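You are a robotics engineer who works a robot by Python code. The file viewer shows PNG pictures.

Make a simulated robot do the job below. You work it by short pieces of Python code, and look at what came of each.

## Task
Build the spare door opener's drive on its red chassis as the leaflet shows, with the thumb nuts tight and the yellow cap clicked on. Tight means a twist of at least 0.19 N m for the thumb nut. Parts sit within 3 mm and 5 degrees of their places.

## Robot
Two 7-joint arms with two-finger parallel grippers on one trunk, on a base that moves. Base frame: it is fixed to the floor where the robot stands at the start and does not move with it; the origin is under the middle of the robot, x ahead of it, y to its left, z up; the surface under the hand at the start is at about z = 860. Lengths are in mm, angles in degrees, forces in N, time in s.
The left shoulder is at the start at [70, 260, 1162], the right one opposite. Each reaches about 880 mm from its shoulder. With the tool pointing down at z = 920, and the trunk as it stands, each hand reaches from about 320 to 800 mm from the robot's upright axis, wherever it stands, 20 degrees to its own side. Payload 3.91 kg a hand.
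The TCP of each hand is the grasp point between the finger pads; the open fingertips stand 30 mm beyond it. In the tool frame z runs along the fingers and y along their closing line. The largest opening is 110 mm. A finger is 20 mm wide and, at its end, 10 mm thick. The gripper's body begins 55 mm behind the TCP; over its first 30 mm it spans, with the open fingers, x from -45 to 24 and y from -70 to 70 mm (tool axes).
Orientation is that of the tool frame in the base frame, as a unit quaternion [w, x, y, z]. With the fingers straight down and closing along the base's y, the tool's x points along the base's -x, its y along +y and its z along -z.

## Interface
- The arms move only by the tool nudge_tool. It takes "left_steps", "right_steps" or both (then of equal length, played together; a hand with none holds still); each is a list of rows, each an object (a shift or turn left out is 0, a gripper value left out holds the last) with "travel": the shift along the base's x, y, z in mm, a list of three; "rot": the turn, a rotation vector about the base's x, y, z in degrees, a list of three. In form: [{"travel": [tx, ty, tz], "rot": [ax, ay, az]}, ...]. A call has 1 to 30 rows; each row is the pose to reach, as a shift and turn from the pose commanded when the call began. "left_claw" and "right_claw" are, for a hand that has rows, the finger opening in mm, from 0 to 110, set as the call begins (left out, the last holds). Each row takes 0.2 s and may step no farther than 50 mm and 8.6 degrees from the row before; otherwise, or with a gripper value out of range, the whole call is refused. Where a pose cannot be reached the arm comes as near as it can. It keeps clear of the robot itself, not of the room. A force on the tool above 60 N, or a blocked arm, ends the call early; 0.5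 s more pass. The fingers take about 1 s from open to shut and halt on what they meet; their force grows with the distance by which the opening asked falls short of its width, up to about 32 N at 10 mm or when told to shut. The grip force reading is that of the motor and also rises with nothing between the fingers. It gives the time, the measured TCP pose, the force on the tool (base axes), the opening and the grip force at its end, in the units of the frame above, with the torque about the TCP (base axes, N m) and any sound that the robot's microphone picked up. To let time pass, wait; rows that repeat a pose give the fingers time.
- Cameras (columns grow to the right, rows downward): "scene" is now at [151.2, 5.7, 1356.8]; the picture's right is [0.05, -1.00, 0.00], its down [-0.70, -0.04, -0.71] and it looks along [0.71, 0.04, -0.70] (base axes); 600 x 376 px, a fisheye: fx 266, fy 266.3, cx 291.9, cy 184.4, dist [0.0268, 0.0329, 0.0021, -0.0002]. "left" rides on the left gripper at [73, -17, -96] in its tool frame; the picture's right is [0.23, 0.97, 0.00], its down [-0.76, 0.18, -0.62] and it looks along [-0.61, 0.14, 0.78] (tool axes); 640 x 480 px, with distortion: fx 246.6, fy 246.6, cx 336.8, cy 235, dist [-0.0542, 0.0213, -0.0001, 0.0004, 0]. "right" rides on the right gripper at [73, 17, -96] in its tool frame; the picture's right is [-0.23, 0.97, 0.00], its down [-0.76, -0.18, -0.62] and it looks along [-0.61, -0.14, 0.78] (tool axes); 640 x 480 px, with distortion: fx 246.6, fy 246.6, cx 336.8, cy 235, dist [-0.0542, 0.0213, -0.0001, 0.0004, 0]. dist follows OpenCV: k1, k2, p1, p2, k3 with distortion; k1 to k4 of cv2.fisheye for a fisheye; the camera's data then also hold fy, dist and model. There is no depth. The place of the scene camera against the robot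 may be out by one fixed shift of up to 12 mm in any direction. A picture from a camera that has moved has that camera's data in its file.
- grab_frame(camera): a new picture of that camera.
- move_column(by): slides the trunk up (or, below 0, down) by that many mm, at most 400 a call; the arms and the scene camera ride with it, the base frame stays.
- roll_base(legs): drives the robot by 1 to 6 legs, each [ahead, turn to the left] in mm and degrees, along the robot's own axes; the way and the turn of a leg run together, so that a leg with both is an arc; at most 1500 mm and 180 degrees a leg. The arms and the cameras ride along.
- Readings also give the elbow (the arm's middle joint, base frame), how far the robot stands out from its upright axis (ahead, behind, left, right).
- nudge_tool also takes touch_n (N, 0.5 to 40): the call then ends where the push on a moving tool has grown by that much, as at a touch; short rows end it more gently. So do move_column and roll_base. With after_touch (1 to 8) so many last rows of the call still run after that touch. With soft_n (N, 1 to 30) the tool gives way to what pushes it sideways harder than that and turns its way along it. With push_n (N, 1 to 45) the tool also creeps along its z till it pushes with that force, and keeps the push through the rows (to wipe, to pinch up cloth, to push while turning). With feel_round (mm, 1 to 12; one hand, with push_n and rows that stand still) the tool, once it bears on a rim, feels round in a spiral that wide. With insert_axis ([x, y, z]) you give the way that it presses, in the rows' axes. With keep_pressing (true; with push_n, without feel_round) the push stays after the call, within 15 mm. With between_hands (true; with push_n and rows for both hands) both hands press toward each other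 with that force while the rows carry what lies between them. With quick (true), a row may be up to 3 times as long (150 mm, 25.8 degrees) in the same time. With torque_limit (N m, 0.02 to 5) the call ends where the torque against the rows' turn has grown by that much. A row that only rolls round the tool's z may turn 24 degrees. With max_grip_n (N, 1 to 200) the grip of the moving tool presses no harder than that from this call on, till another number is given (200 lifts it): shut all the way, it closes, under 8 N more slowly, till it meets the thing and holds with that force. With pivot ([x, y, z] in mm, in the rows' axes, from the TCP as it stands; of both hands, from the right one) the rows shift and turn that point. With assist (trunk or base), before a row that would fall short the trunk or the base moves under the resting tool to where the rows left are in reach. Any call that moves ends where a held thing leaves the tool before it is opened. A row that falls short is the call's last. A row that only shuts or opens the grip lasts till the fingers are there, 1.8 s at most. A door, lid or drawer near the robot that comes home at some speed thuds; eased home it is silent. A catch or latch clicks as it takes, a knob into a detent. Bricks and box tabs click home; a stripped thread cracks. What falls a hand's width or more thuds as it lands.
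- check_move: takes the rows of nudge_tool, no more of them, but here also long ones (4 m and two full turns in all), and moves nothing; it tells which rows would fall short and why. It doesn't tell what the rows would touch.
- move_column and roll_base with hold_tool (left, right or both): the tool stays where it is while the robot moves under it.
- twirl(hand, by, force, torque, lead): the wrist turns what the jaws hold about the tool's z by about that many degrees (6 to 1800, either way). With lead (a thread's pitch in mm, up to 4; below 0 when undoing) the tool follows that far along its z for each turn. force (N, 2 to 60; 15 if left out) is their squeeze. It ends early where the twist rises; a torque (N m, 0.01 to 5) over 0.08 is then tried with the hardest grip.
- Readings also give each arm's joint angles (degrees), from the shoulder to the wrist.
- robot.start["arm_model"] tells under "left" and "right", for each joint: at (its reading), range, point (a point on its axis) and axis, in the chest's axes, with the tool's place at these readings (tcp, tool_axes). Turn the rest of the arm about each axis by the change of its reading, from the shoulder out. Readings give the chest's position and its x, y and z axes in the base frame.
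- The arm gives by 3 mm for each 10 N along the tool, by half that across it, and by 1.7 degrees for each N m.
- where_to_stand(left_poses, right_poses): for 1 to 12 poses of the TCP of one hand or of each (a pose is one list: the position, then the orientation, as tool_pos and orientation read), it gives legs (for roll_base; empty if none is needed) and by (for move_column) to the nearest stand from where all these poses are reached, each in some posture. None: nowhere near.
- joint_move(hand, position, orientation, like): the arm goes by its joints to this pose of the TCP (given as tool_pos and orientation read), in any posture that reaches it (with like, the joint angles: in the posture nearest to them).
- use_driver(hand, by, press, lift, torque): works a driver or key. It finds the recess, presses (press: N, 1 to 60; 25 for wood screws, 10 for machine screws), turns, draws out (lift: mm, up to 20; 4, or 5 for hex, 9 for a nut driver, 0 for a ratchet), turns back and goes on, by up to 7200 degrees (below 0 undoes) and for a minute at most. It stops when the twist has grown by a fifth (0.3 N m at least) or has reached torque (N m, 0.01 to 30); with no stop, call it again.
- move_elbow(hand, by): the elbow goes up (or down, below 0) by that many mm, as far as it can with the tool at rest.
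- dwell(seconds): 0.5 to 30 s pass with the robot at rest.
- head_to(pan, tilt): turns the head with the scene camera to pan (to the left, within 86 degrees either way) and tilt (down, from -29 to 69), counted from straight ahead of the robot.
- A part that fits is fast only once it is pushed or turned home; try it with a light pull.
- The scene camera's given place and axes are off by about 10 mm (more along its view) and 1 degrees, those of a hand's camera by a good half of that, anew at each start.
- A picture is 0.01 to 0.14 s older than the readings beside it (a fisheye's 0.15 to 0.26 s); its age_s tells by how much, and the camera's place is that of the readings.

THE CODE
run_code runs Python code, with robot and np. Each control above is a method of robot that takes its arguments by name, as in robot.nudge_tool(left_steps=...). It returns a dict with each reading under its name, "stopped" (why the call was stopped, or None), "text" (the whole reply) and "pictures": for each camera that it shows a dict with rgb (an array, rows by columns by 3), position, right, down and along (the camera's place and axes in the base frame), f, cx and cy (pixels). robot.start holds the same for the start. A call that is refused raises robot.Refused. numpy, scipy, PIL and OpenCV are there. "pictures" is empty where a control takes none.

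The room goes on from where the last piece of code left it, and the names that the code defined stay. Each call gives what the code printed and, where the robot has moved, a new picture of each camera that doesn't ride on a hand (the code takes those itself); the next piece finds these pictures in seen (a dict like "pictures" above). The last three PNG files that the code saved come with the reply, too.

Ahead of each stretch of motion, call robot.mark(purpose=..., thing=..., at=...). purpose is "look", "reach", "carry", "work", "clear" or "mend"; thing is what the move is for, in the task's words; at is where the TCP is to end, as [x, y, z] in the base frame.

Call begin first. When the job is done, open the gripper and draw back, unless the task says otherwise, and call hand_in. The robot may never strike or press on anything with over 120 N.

Request:
begin()

```text
The code runs in /workdir/runs/start0.
time_s: 0.0
left_tool_pos: [481.3, 404.1, 1149.3]
left_orientation: [0.001, 0.0, 1.0, -0.001]
left_contact_force: [-0.2, -0.3, 0.3]
left_wrist_torque: [0.0, 0.0, 0.0]
left_grip_width: 110.1
left_grip_force: 0.0
left_joint angles: [-24.3, 146.7, 24.5, 101.5, -63.3, 45.5, 138.0]
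left_elbow: [229.5, 456.0, 1443.5]
right_tool_pos: [456.5, 20.9, 1148.6]
right_orientation: [0.001, 0.0, 1.0, 0.0]
right_contact_force: [-0.8, -0.7, 0.3]
right_wrist_torque: [0.02, 0.01, 0.03]
right_grip_width: 110.0
right_grip_force: 0.1
right_joint angles: [139.6, -4.3, -112.7, 90.7, -61.5, 49.1, -172.4]
right_elbow: [323.7, -203.4, 1439.7]
trunk travel left (down, up): [-672.0, 268.0]
robot x, y, heading: [-0.3, 1.2, 0.2]
stands out: [534.0, 284.0, 538.0, 323.0]
chest position: [-0.5, 0.1, 1161.7]
chest axes: [[1.0, 0.0, -0.0002], [0.0, 1.0, -0.0002], [0.0002, 0.0002, 1.0]]
head pan, tilt: [3.1, 44.4]
at 0 s; pictures: scene
```

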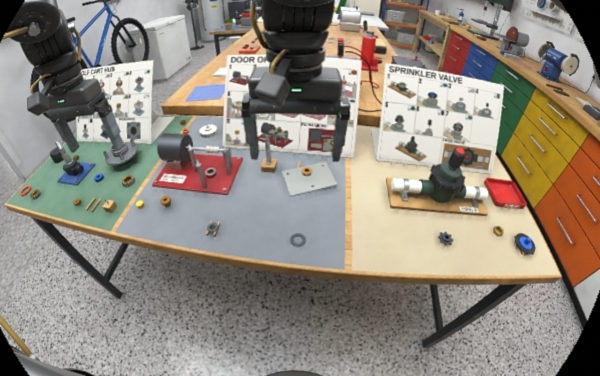

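```python
from PIL import Image
import cv2
print(robot.start.keys())
P={}
for c in ['scene','left','right']:
    r=robot.grab_frame(camera=c)
    p=r['pictures'][c]; P[c]=p
    print(c,{k:v for k,v in p.items() if k!='rgb'})
    im=Image.fromarray(p['rgb']); im.resize((im.width*2,im.height*2),Image.LANCZOS).save(f'{c}.png')
print(robot.start['arm_model'])
```

```text
dict_keys(['stopped', 'text', 'time_s', 'left_tool_pos', 'left_orientation', 'left_contact_force', 'left_wrist_torque', 'left_grip_width', 'left_grip_force', 'left_joint angles', 'left_elbow', 'right_tool_pos', 'right_orientation', 'right_contact_force', 'right_wrist_torque', 'right_grip_width', 'right_grip_force', 'right_joint angles', 'right_elbow', 'trunk travel left (down, up)', 'robot x, y, heading', 'stands out', 'chest position', 'chest axes', 'head pan, tilt', 'pictures', 'arm_model'])
scene {'position': array([ 151.2,    5.7, 1356.8]), 'right': array([ 5.390e-02, -9.985e-01,  2.000e-04]), 'down': array([-0.6988, -0.0379, -0.7143]), 'along': array([ 0.7133,  0.0384, -0.6998]), 'f': 266.0, 'cx': 291.9, 'cy': 184.4, 'fy': 266.3, 'dist': array([ 0.0268,  0.0329,  0.0021, -0.0002]), 'model': 'fisheye', 'age_s': 0.191}
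left {'position': array([ 407.4,  388.2, 1245.2]), 'right': array([-2.273e-01,  9.739e-01,  4.000e-04]), 'down': array([0.7615, 0.1774, 0.6234]), 'along': array([ 0.6071,  0.142 , -0.7819]), 'f': 246.6, 'cx': 336.8, 'cy': 235.0, 'fy': 246.6, 'dist': array([-0.0542,  0.0213, -0.0001,  0.0004,  0.    ]), 'model': 'radial', 'age_s': 0.041}
right {'position': array([ 382.6,   38.3, 1244.8]), 'right': array([2.262e-01, 9.741e-01, 3.000e-04]), 'down': array([ 0.7619, -0.1771,  0.623 ]), 'along': array([ 0.6069, -0.1408, -0.7822]), 'f': 246.6, 'cx': 336.8, 'cy': 235.0, 'fy': 246.6, 'dist': array([-0.0542,  0.0213, -0.0001,  0.0004,  0.    ]), 'model': 'radial', 'age_s': 0.052}
{'left': {'at': [-24.27, 146.68, 24.52, 101.53, -63.28, 45.49, 138.02], 'range': [[-66.0, 170.0], [-23.0, 147.0], [-147.0, 147.0], [2.0, 144.0], [-84.0, 84.0], [-115.0, 115.0], [-172.0, 172.0]], 'point': [[69.8, 187.6, 0.1], [69.8, 259.9, 0.1], [108.8, 322.3, 86.6], [228.4, 457.0, 283.3], [438.5, 367.2, 232.3], [479.6, 404.2, 177.9], [479.6, 404.2, 122.9]], 'axis': [[0.0, -1.0, -0.0002], [0.9117, 0.0001, -0.4109], [-0.3434, -0.5492, -0.7619], [0.1729, 0.7604, -0.6261], [-0.521, -0.4688, -0.7133], [-0.6689, 0.7434, 0.0], [-0.0001, -0.0001, 1.0]], 'slides': [False, False, False, False, False, False, False], 'tcp': [479.6, 404.2, -12.1], 'tool_axes': [[-1.0, 0.0, -0.0001], [0.0, 1.0, 0.0001], [0.0001, 0.0001, -1.0]]}, 'right': {'at': [139.63, -4.33, -112.68, 90.69, -61.52, 49.11, -172.39], 'range': [[-66.0, 170.0], [-23.0, 147.0], [-147.0, 147.0], [2.0, 144.0], [-84.0, 84.0], [-115.0, 115.0], [-172.0, 172.0]], 'point': [[69.8, -188.0, 0.0], [69.8, -260.4, 0.0], [143.1, -251.8, 86.3], [321.9, -203.3, 278.2], [397.9, 12.7, 229.2], [456.0, 20.5, 178.5], [456.0, 20.5, 123.5]], 'axis': [[0.0, -1.0, -0.0002], [0.762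, 0.0001, -0.6476], [0.6458, 0.0754, 0.7598], [-0.7219, 0.3844, 0.5754], [0.6487, 0.0866, 0.7561], [-0.1325, 0.9912, 0.0002], [0.0001, 0.0002, -1.0]], 'slides': [False, False, False, False, False, False, False], 'tcp': [456.0, 20.5, -11.5], 'tool_axes': [[-1.0, -0.0001, -0.0001], [-0.0001, 1.0, 0.0002], [0.0001, 0.0002, -1.0]]}}
at 0 s; pictures: scene.png, left.png, right.png
```

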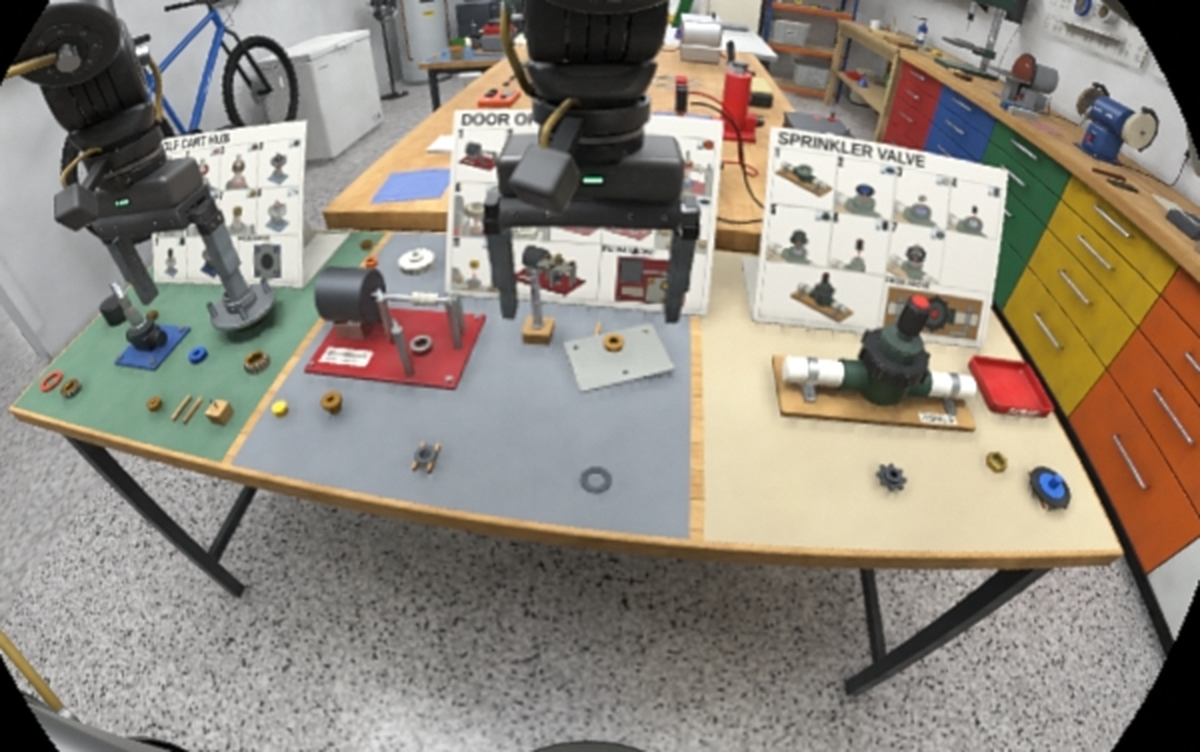

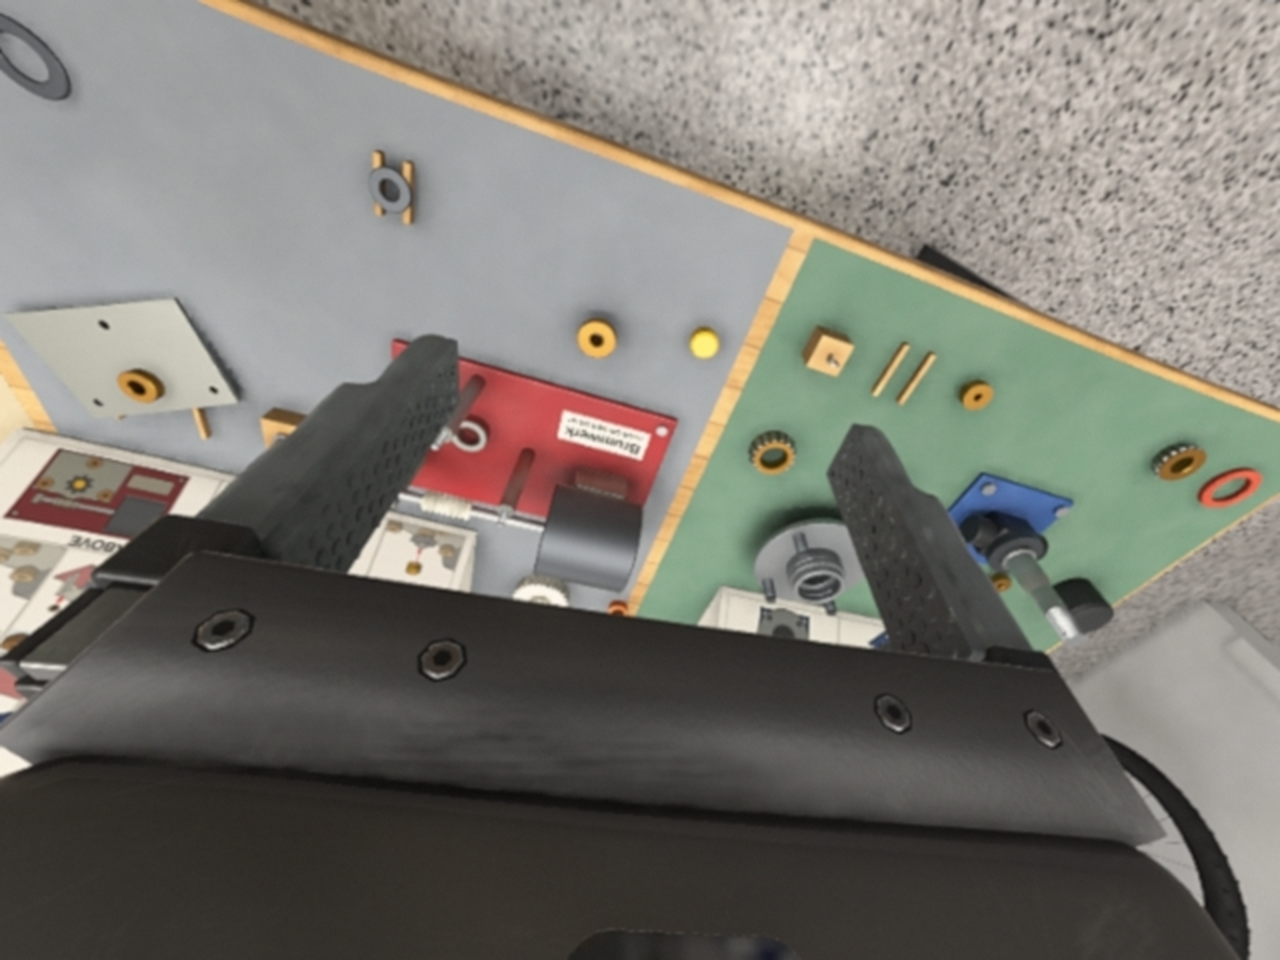

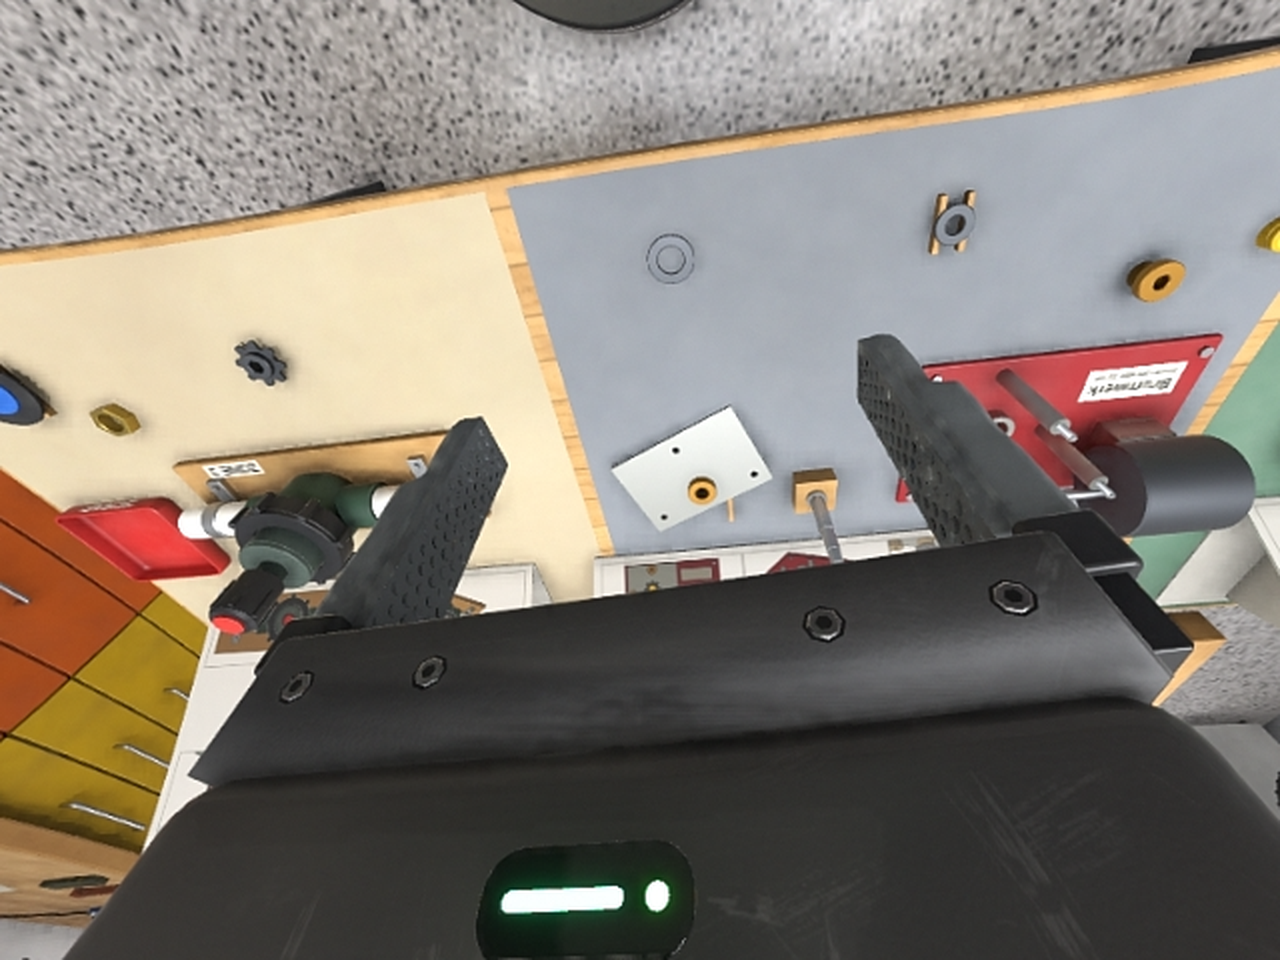

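```python
from scipy.spatial.transform import Rotation as Rot
from scipy.optimize import least_squares
import pickle, os
def Kof(p): return np.array([[p['f'],0,p['cx']],[0,p.get('fy',p['f']),p['cy']],[0,0,1.]])
def Rof(p):
    M=np.stack([p['right'],p['down'],p['along']],1); u,s,v=np.linalg.svd(M); return u@v
def ray(p,uv):
    uv=np.array(uv,float).reshape(-1,1,2)
    if p['model']=='fisheye': n=cv2.fisheye.undistortPoints(uv,Kof(p),np.array(p['dist'],float))
    else: n=cv2.undistortPointsIter(uv,Kof(p),np.array(p['dist'],float),None,None,(3,100,1e-9))
    n=n.reshape(-1,2); d=np.c_[n,np.ones(len(n))]@Rof(p).T
    return d/np.linalg.norm(d,axis=1,keepdims=True)
def onz(p,uv,z):
    d=ray(p,uv); t=(z-p['position'][2])/d[:,2]; o=p['position']+d*t[:,None]
    return o[0] if len(o)==1 else o
def proj(p,X):
    X=np.array(X,float).reshape(-1,3); c=(X-p['position'])@Rof(p)
    if p['model']=='fisheye':
        r=np.hypot(c[:,0],c[:,1]); th=np.arctan2(r,c[:,2]); k=p['dist']
        td=th*(1+k[0]*th**2+k[1]*th**4+k[2]*th**6+k[3]*th**8); s=td/np.maximum(r,1e-9)
        return np.c_[p['f']*c[:,0]*s+p['cx'],p['fy']*c[:,1]*s+p['cy']]
    x=c[:,0]/c[:,2]; y=c[:,1]/c[:,2]; k1,k2,p1,p2,k3=p['dist']; r2=x*x+y*y; g=1+k1*r2+k2*r2**2+k3*r2**3
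    xd=x*g+2*p1*x*y+p2*(r2+2*x*x); yd=y*g+p1*(r2+2*y*y)+2*p2*x*y
    return np.c_[p['f']*xd+p['cx'],p['fy']*yd+p['cy']]
def tri(obs):
    A=np.zeros((3,3));b=np.zeros(3)
    for p,uv in obs:
        d=ray(p,uv)[0]; M=np.eye(3)-np.outer(d,d); A+=M; b+=M@p['position']
    X=np.linalg.solve(A,b)
    return X,[np.round(proj(p,X)[0]-uv,1) for p,uv in obs]
from PIL import ImageDraw
def crop(p,box,s,name,rot=False,grid=20):
    rgb=p['rgb'] if isinstance(p,dict) else p
    im=Image.fromarray(rgb).crop(box); im=im.resize((im.width*s,im.height*s),Image.BICUBIC)
    if rot: im=im.rotate(180)
    elif grid:
        d=ImageDraw.Draw(im)
        for u in range((box[0]//grid+1)*grid,box[2],grid):
            x=(u-box[0]+.5)*s; d.line([x,0,x,8],fill='cyan'); d.text((x+2,8),str(u),fill='cyan')
        for v in range((box[1]//grid+1)*grid,box[3],grid):
            y=(v-box[1]+.5)*s; d.line([0,y,8,y],fill='cyan'); d.text((10,y-5),str(v),fill='cyan')
    im.save(name)
def shot(c,n=4):
    ps=[robot.grab_frame(camera=c) for i in range(n)]
    p=dict(ps[-1]['pictures'][c]); p['rgb']=np.mean([q['pictures'][c]['rgb'] for q in ps],0).round().astype(np.uint8)
    p['cam']=c
    if c!='scene' and c+'_tool_pos' in ps[-1]:
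        p['tcp']=np.array(ps[-1][c+'_tool_pos']); p['q']=np.array(ps[-1][c+'_orientation'])
    return p
np.set_printoptions(precision=2,suppress=True,linewidth=150)
print(robot.grab_frame(camera='left').keys())
S0=shot('scene',6);L0=shot('left',6);R0=shot('right',6)
for n,uv in dict(leafBL=(223,146),leafBR=(354,157),gear=(208,131),cap=(140,204),nut1=(165.5,202),washer=(213,229),ring=(298,240),plate=(309,180),block=(269,167),bush=(210,173),orange=(185,131),ch1=(153,186),ch2=(228,194),ch3=(243,158)).items():
    print(n,onz(S0,uv,860))
crop(S0,(110,90,360,270),5,'a.png')
crop(L0,(0,130,360,330),4,'b.png',rot=True)
crop(R0,(280,80,640,310),4,'c.png',rot=True)
```

```text
dict_keys(['stopped', 'text', 'taken', 'pictures'])
leafBL [822.33 264.76 860.  ]
leafBR [ 786.92 -149.74  860.  ]
gear [911.23 344.46 860.  ]
cap [558.68 443.63 860.  ]
nut1 [572.19 366.81 860.  ]
washer [498.15 210.01 860.  ]
ring [482.     9.88 860.  ]
plate [677.13 -12.55 860.  ]
block [725.19 102.43 860.  ]
bush [691.58 270.93 860.  ]
orange [913.12 435.79 860.  ]
ch1 [629.26 433.12 860.  ]
ch2 [612.66 198.15 860.  ]
ch3 [762.98 186.23 860.  ]
at 0 s; pictures: a.png, b.png, c.png
```

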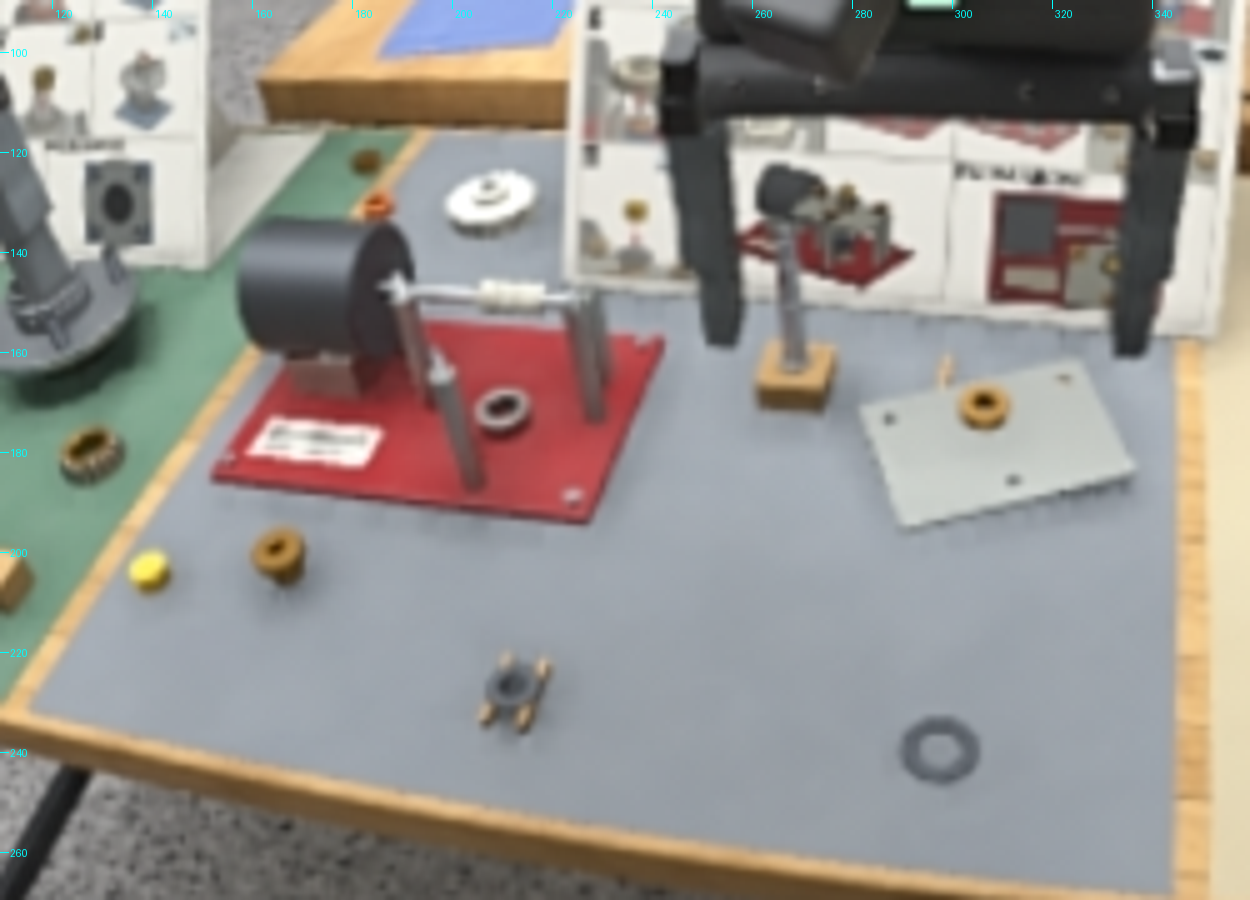

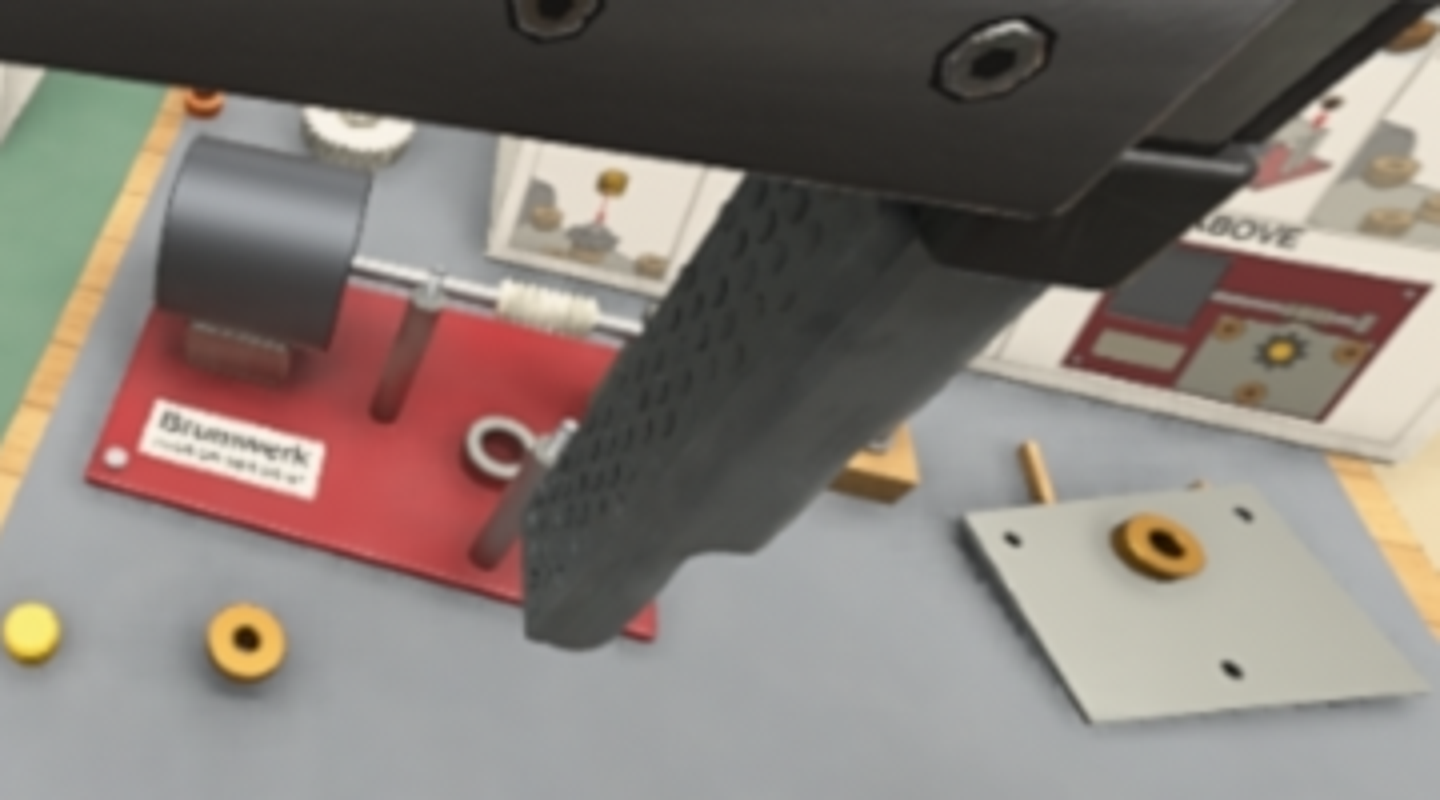

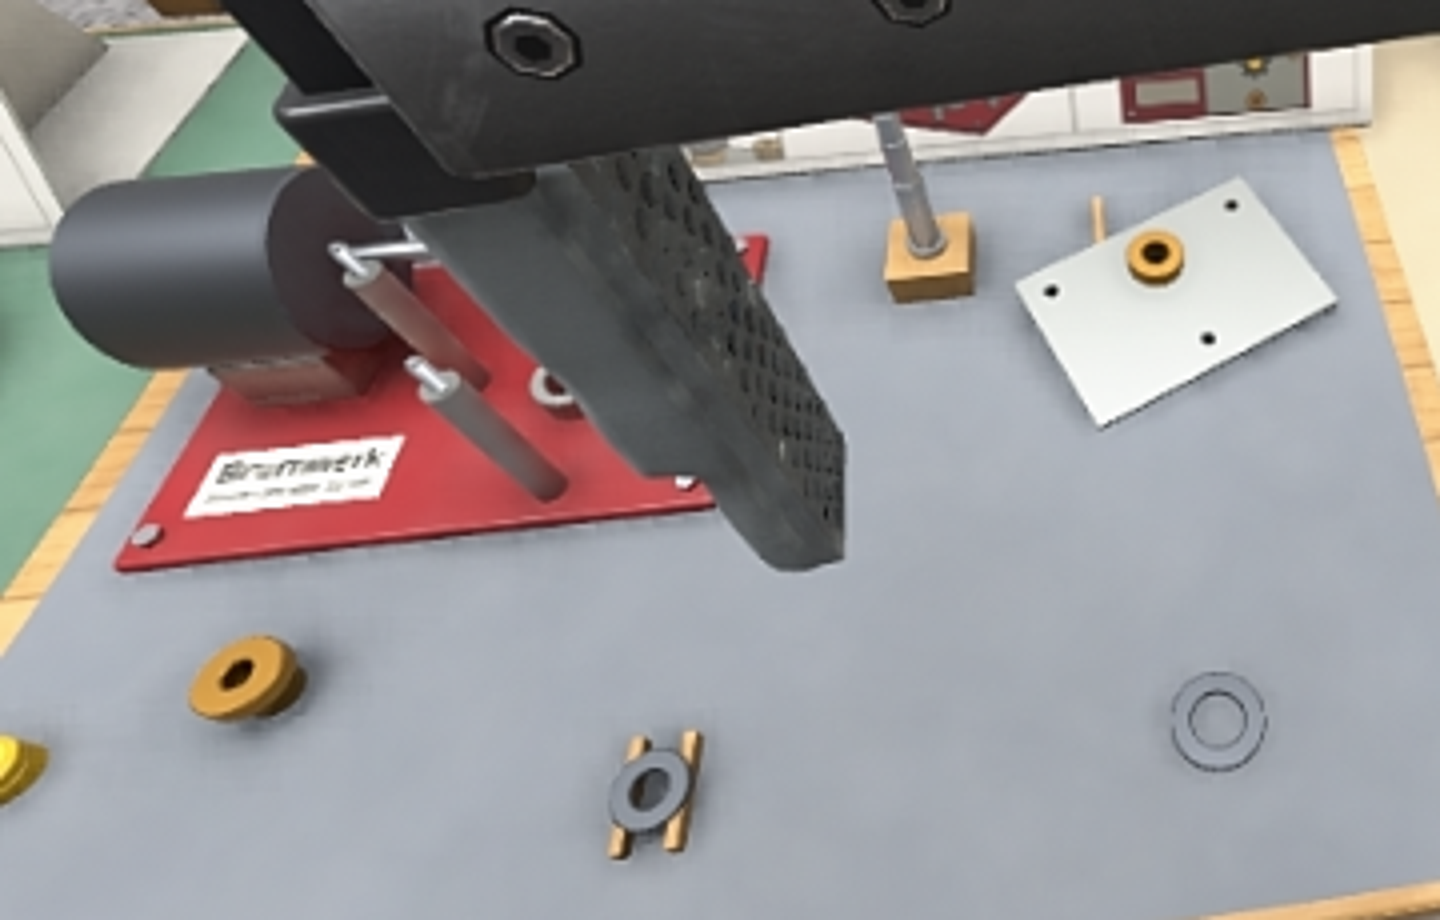

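```python
BL=onz(S0,(223,146),860);BR=onz(S0,(354,157),860)
e=(BL-BR)/np.linalg.norm(BL-BR)
for uv,B in [((227,56),BL),((361,59),BR)]:
    d=ray(S0,uv)[0]; t=((B-S0['position'])@e)/(d@e); print(S0['position']+t*d)
from scipy.spatial.transform import Slerp
def q2R(q): return Rot.from_quat([q[1],q[2],q[3],q[0]])
def R2q(R): x,y,z,w=R.as_quat(); return [float(w),float(x),float(y),float(z)]
DOWN=q2R([0,0,1,0])
def ori(yaw=0,pitch=0): return Rot.from_euler('z',yaw,degrees=True)*Rot.from_euler('y',-pitch,degrees=True)*DOWN
ST={'r':robot.start}
def pose(h): r=ST['r']; return np.array(r[h+'_tool_pos'],float),q2R(r[h+'_orientation'])
def path(h,wps,v=40,w=7.5,n=None,rad=30,start=None):
    p0,R0_=start if start else pose(h)
    Ps=[p0];Rs=[R0_]
    for p,R in wps: Ps.append(np.array(p,float)); Rs.append(R if R is not None else Rs[-1])
    T=[0]
    for i in range(1,len(Ps)):
        T.append(T[-1]+max(np.linalg.norm(Ps[i]-Ps[i-1])/v,np.degrees((Rs[i]*Rs[i-1].inv()).magnitude())/w,1e-3))
    T=np.array(T); Ps=np.array(Ps); sl=Slerp(T,Rot.concatenate(Rs))
    def lin(t): return np.array([np.interp(t,T,Ps[:,k]) for k in range(3)])
    def at(t):
        for i in range(1,len(Ps)-1):
            a=(T[i]-T[i-1])*min(.5,rad/max(np.linalg.norm(Ps[i]-Ps[i-1]),1e-6)); b=(T[i+1]-T[i])*min(.5,rad/max(np.linalg.norm(Ps[i+1]-Ps[i]),1e-6))
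            if T[i]-a<t<T[i]+b:
                s=.5*(t-T[i]+a)/a if t<T[i] else .5+.5*(t-T[i])/b
                return (1-s)**2*lin(T[i]-a)+2*s*(1-s)*Ps[i]+s*s*lin(T[i]+b)
        return lin(t)
    N=n or max(1,int(np.ceil(T[-1])))
    while True:
        rows=[];pp=p0;ok=True
        for k in range(1,N+1):
            t=min(T[-1],T[-1]*k/N); p=at(t)
            if np.linalg.norm(p-pp)>49.5: ok=False
            pp=p
            rows.append({'travel':[float(x) for x in p-p0],'rot':[float(x) for x in (sl(t)*R0_.inv()).as_rotvec(degrees=True)]})
        if ok or n: return rows
        N+=1
def rep(r,hs=('left','right')):
    ST['r']=r
    print('t',r.get('time_s'),'stopped:',r['stopped'])
    for h in hs:
        p,R=pose(h); print(h,p,'ypr',(R*DOWN.inv()).as_euler('ZYX',degrees=True),'F',r[h+'_contact_force'],'T',r[h+'_wrist_torque'],'w',r[h+'_grip_width'],'gf',r[h+'_grip_force'],'J',r[h+'_joint angles'])
    for k in r:
        if k not in robot.start: print(k,':',r[k])
    return r
def go(h,wps,claw=None,v=40,w=7.5,rad=30,n=None,hold=0,**kw):
    rows=path(h,wps,v,w,n=n,rad=rad); rows+= [rows[-1]]*hold
    a={h+'_steps':rows}
    if claw is not None: a[h+'_claw']=claw
    return rep(robot.nudge_tool(**a,**kw),(h,))
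def chk(h,wps,**k): print(robot.check_move(**{h+'_steps':path(h,wps,**k)})['text'])
chk('right',[((715,45,1095),ori(0,48))])
```

```text
[ 962.2   252.81 1112.11]
[ 978.32 -166.09 1105.15]
right hand would fall short: row 6, 7 (row 6: the arm would meet the robot's body; short by 14.0 mm and 3.0 degrees; another posture of the arm reaches the last pose; with assist the robot looks for a place from which the rows are in reach)
at 0 s; pictures: scene
```

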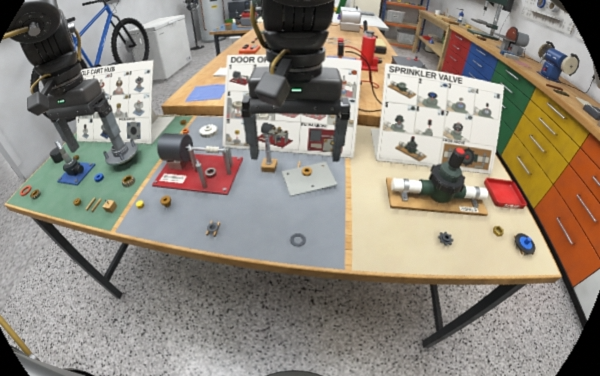

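```python
print(onz(S0,[(10,207),(112,234),(348,269),(558,279)],860))
print(onz(L0,[(110,0),(400,108),(636,207)],860)); print(onz(R0,[(0,127),(250,88),(636,27)],860))
print('legs',onz(S0,[(120,297),(425,346)],0))
for n,(a,b,c) in dict(cap=((139.5,203),(352,171),(638,117)),nut=((165,199.5),(298,170),(580.5,141)),washer=((212,226.5),(194.5,95),(477.5,112.5)),plbush=((306.5,170),(68.5,194),(351,246.5))).items():
    print(n,tri([(S0,a),(L0,b),(R0,c)]))
q=[0,0,1,0]
print(robot.where_to_stand(left_poses=[[911,344,900]+q,[913,436,900]+q,[913,436,1020]+q,[560,440,890]+q,[690,270,1050]+q],right_poses=[[482,10,890]+q,[498,210,890]+q,[690,270,1050]+q,[725,102,1000]+q])['text'])
```

```text
[[ 492.54 1005.43  860.  ]
 [ 452.05  482.2   860.  ]
 [ 412.5   -97.42  860.  ]
 [ 349.71 -664.92  860.  ]]
[[428.4  124.48 860.  ]
 [459.38 493.4  860.  ]
 [512.62 992.59 860.  ]]
[[ 365.01 -476.58  860.  ]
 [ 402.84  -88.72  860.  ]
 [ 451.03  391.84  860.  ]]
legs [[ 549.13 1025.61    0.  ]
 [ 402.96 -656.75    0.  ]]
cap (array([567.28, 452.55, 856.76]), [array([-0.4, -0.7]), array([ 0.5, -1.3]), array([-2.3,  0.9])])
nut (array([575.49, 366.32, 874.47]), [array([-0.7, -2.1]), array([ 1.2, -2.5]), array([-3.6,  0.2])])
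washer (array([502.34, 212.66, 869.28]), [array([-0.5, -1.4]), array([ 0.9, -1.8]), array([-2.1,  0.3])])
plbush (array([696.61,  -5.88, 885.13]), [array([ 0.5, -1.8]), array([ 1.8, -3. ]), array([0.2, 0.4])])
legs: [[0.0, 31.0], [437.3, 0.0], [0.0, -46.0]]
by: 200.0
at 0 s; pictures: scene
```

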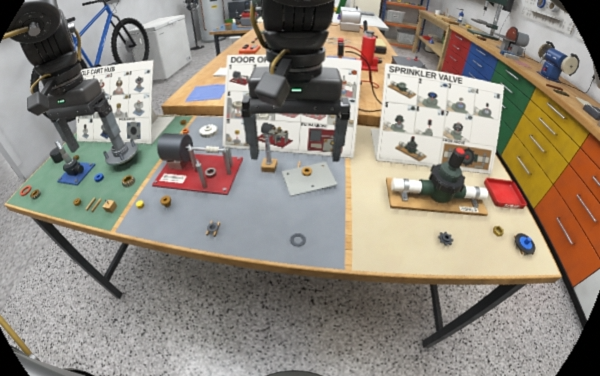

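```python
CAM={'left':np.array([73,-17,-96.]),'right':np.array([73,17,-96.])}
for cam,yaw,pit in [((670,55,1125),5,37),((670,40,1125),15,37),((660,30,1125),20,40),((650,20,1125),20,42),((660,55,1110),8,42)]:
    R=ori(yaw,pit); t=np.array(cam)-R.apply(CAM['right']); print(t,yaw,pit); chk('right',[(t,R)])
```

```text
[ 787.11   48.18 1092.26] 5 37
right hand would fall short: row 4, 5, 6, 7, 8, 9 (row 4: the arm would meet the robot's body; short by 6.0 mm and 1.0 degrees; another posture of the arm reaches the last pose; with assist the robot looks for a place from which the rows are in reach)
[ 786.52   53.62 1092.26] 15 37
right hand would fall short: row 4, 5, 6, 7, 8, 9 (row 4: the arm would meet the robot's body; short by 6.0 mm and 1.0 degrees; another posture of the arm reaches the last pose; with assist the robot looks for a place from which the rows are in reach)
[ 776.35   54.26 1098.38] 20 40
right hand would fall short: row 5, 6, 7, 8, 9 (row 5: the arm would meet the robot's body; short by 34.0 mm and 5.0 degrees; another posture of the arm reaches the last pose; with assist the robot looks for a place from which the rows are in reach)
[ 767.15   44.55 1102.5 ] 20 42
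right hand would fall short: row 5, 6, 7, 8 (row 5: the arm would meet the robot's body; short by 39.0 mm and 6.0 degrees; another posture of the arm reaches the last pose; with assist the robot looks for a place from which the rows are in reach)
[ 779.7    54.66 1087.5 ] 8 42
right hand would fall short: row 5, 6, 7, 8, 9 (row 5: the arm would meet the robot's body; short by 31.0 mm and 4.0 degrees; another posture of the arm reaches the last pose; with assist the robot looks for a place from which the rows are in reach)
at 0 s; pictures: scene
```

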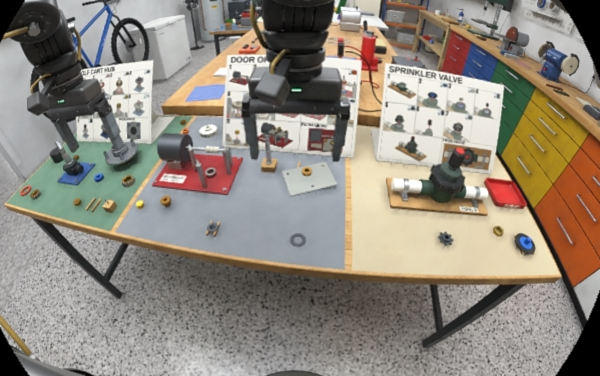

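```python
AM=robot.start['arm_model']
def rodr(a,t):
    K=np.array([[0,-a[2],a[1]],[a[2],0,-a[0]],[-a[1],a[0],0]]); return np.eye(3)+np.sin(t)*K+(1-np.cos(t))*K@K
def fk(h,J):
    m=AM[h]; R=np.eye(3); t=np.zeros(3); pts=[]
    for i in range(7):
        a=np.array(m['axis'][i]);a=a/np.linalg.norm(a);p=np.array(m['point'][i]); pts.append(R@p+t)
        Ri=rodr(a,np.radians(J[i]-m['at'][i])); t=R@(p-Ri@p)+t; R=R@Ri
    return R@np.array(m['tcp'])+t, R@np.array(m['tool_axes']).T, pts
def ik(h,p,R,J0,base=(0,0,0,1162),wj=0.02):
    Rb=Rot.from_euler('z',base[2],degrees=True); pc=Rb.inv().apply(np.array(p,float)-[base[0],base[1],base[3]]); Rc=(Rb.inv()*R).as_matrix()
    rg=np.array(AM[h]['range']); J0=np.clip(J0,rg[:,0]+1,rg[:,1]-1)
    def f(J):
        t,M,_=fk(h,J); return np.r_[t-pc,200*(M-Rc).ravel(),wj*(J-J0)]
    s=least_squares(f,J0,bounds=(rg[:,0],rg[:,1]),max_nfev=60)
    return s.x,np.linalg.norm(s.fun[:12]),fk(h,s.x)[2][3]
rng=np.random.default_rng(0)
def sols(h,p,R,base=(0,0,0,1162),n=14):
    rg=np.array(AM[h]['range']); out=[]
    for i in range(n):
        J,e,el=ik(h,p,R,rng.uniform(rg[:,0],rg[:,1]),base)
        if e<1: out.append((J,el))
    for J,el in sorted(out,key=lambda a:a[0][0]): print('  ',J.round(),el.round())
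print('read');sols('right',(780,50,1092),ori(10,38))
print('down');sols('right',(600,0,950),ori(0,0))
print('down yaw 45');sols('right',(600,0,950),ori(45,0))
print('left down');sols('left',(600,200,950),ori(0,0))
print('left read');sols('left',(780,70,1092),ori(-15,38))
R=ori(-15,38); t=np.array((670,65,1125))-R.apply(CAM['left']); chk('left',[(t,R)])
```

```text
read
   [ 83. -18. -19.  33. -33. -77.  50.] [ 427. -133.  -11.]
   [ 102.  -23.  140.    3.   48.   45. -110.] [ 423. -131.   53.]
   [ 102.  -23.  140.    3.   48.   45. -110.] [ 423. -131.   53.]
   [ 112.  -23. -147.   30.  -39.   34.  159.] [396. -97. 105.]
down
   [ 101.   -9. -104.   52.  -84.   19.  151.] [ 433. -171.   64.]
   [ 113.  -11. -131.   65.  -55.   39.  171.] [ 415. -162.  123.]
down yaw 45
   [ 101.   -9. -104.   52.  -84.   19.  106.] [ 433. -171.   64.]
   [ 101.   -9. -104.   52.  -84.   19.  106.] [ 433. -171.   64.]
   [ 101.   -9. -104.   52.  -84.   19.  106.] [ 433. -171.   64.]
   [ 101.   -9. -104.   52.  -84.   19.  106.] [ 433. -171.   64.]
   [ 114.  -12. -135.   67.  -50.   40.  129.] [ 412. -159.  131.]
left down
   [ 102.   20. -103.   77.  -84.   13.  147.] [428. 363.  70.]
   [ 102.   20. -103.   77.  -84.   13.  147.] [428. 363.  70.]
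   [ 118.   13. -137.   85.  -52.   30.  161.] [410. 327. 154.]
   [ 121.   10. -146.   87.  -42.   33.  166.] [405. 310. 172.]
left read
   [ 69. -14.  -5.  62.  -2. -93.   2.] [ 423.  166. -102.]
   [ 69. -14.  -3.  61. -11. -93.   9.] [ 425.  169. -101.]
   [ 86.  -2. -23.  38. -74. -64.  79.] [448. 231.   2.]
   [ 97.   2. -65.  39. -73. -27. 102.] [444. 245.  62.]
   [ 98.   2. -67.  39. -73. -25. 103.] [444. 246.  65.]
   [ 99.   2. -70.  39. -73. -23. 104.] [443. 246.  68.]
left hand would fall short: row 5, 6, 7, 8, 9, 10, 11, 12 (row 5: joint 2, 5 at its end (1 is at the shoulder); short by 25.0 mm and 2.0 degrees; another posture of the arm reaches the last pose; with assist the robot looks for a place from which the rows are in reach)
at 0 s; pictures: scene
```

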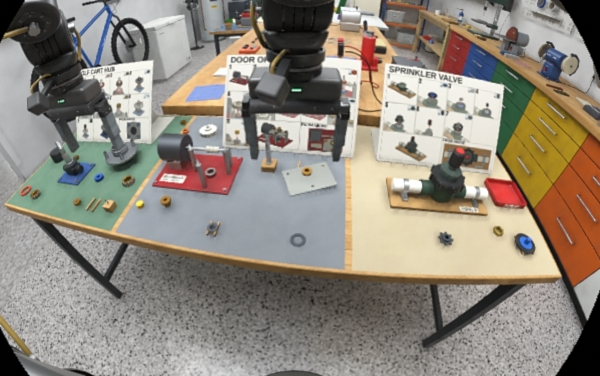

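```python
for cam,yaw,pit in [((670,55,1125),0,37),((670,40,1125),0,37),((660,40,1135),0,37),((660,25,1135),0,37),((660,10,1135),0,37),((660,25,1135),8,37)]:
    R=ori(yaw,pit); t=np.array(cam)-R.apply(CAM['right']); print(t,yaw,pit); chk('right',[(t-[180,0,0],R)])
    Rc=(R*DOWN.inv()); p=dict(R0,position=np.array(cam,float),right=Rc.apply(R0['right']),down=Rc.apply(R0['down']),along=Rc.apply(R0['along']))
    print(proj(p,[BL,BR,(980,250,1110),(950,-165,1110)]).round().tolist(), ik('right',t,R,np.array(AM['right']['at']),(180,0,0,1162))[:2])
```

```text
[ 786.07   38.   1092.26] 0 37
every row is in reach
[[607.0, -116.0], [91.0, 17.0], [551.0, 256.0], [204.0, 307.0]] (array([ 133.03,  -12.04, -125.08,   88.11,  -53.83,    7.02, -169.43]), np.float64(0.005390765010116734))
[ 786.07   23.   1092.26] 0 37
every row is in reach
[[637.0, -132.0], [106.0, 13.0], [565.0, 253.0], [215.0, 306.0]] (array([ 133.16,   -9.85, -125.08,   90.51,  -53.82,    5.77, -169.68]), np.float64(0.005797615558281975))
[ 776.07   23.   1102.26] 0 37
every row is in reach
[[612.0, -111.0], [120.0, 18.0], [556.0, 247.0], [220.0, 297.0]] (array([ 134.74,   -9.39, -123.87,   92.2 ,  -54.63,    6.37, -168.71]), np.float64(0.005860457665676729))
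[ 776.07    8.   1102.26] 0 37
every row is in reach
[[641.0, -126.0], [134.0, 13.0], [570.0, 244.0], [230.0, 296.0]] (array([ 134.85,   -7.22, -123.96,   94.46,  -54.63,    5.22, -169.04]), np.float64(0.0062431140603449444))
[ 776.07   -7.   1102.26] 0 37
every row is in reach
[[673.0, -143.0], [148.0, 8.0], [584.0, 242.0], [241.0, 294.0]] (array([ 134.95,   -5.06, -124.11,   96.59,  -54.62,    4.13, -169.47]), np.float64(0.006602552270758565))
[ 777.31   24.32 1102.26] 8 37
every row is in reach
[[558.0, -38.0], [82.0, -21.0], [516.0, 255.0], [187.0, 300.0]] (array([ 138.91,   -9.51, -131.38,   95.53,  -41.17,    7.01, -172.  ]), np.float64(0.007942258319425237))
at 0 s; pictures: scene
```

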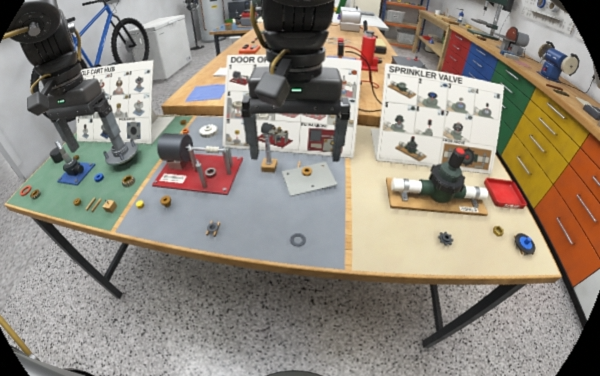

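```python
for p,h in [(L0,'left'),(R0,'right')]: p['tcp'],p['R']=pose(h)
def shot(c,n=5):
    ps=[robot.grab_frame(camera=c) for i in range(n+1)][1:]
    p=dict(ps[-1]['pictures'][c]); p['rgb']=np.mean([q['pictures'][c]['rgb'] for q in ps],0).round().astype(np.uint8)
    p['cam']=c
    if c!='scene': p['tcp'],p['R']=pose(c)
    return p
robot.mark(purpose='reach',thing='door opener chassis and parts',at=[661,404,1149])
r=rep(robot.roll_base(legs=[[180,0]])); print(r['robot x, y, heading'],r['chest position'])
S1=shot('scene');L1=shot('left');R1=shot('right')
crop(S1,(0,0,600,376),2,'a.png',grid=50);crop(L1,(0,0,640,340),2,'b.png',grid=50);crop(R1,(0,0,640,340),2,'c.png',grid=50)
```

```text
t 2.2 stopped: None
left [ 657.7  407.5 1151.1] ypr [0.34 0.   0.  ] F [-0.1, 0.0, -0.5] T [0.0, 0.01, 0.04] w 110.1 gf 0.1 J [-24.3, 146.7, 24.5, 101.5, -63.3, 45.5, 138.0]
right [ 636.1   24.8 1150.2] ypr [0.34 0.   0.  ] F [-0.8, 1.2, -0.5] T [0.0, -0.01, -0.03] w 110.0 gf 0.0 J [139.6, -4.4, -112.7, 90.6, -61.5, 49.1, -172.4]
[179.4, 3.9, 0.2] [177.8, 1.3, 1161.9]
at 2 s; pictures: scene, a.png, b.png, c.png
```

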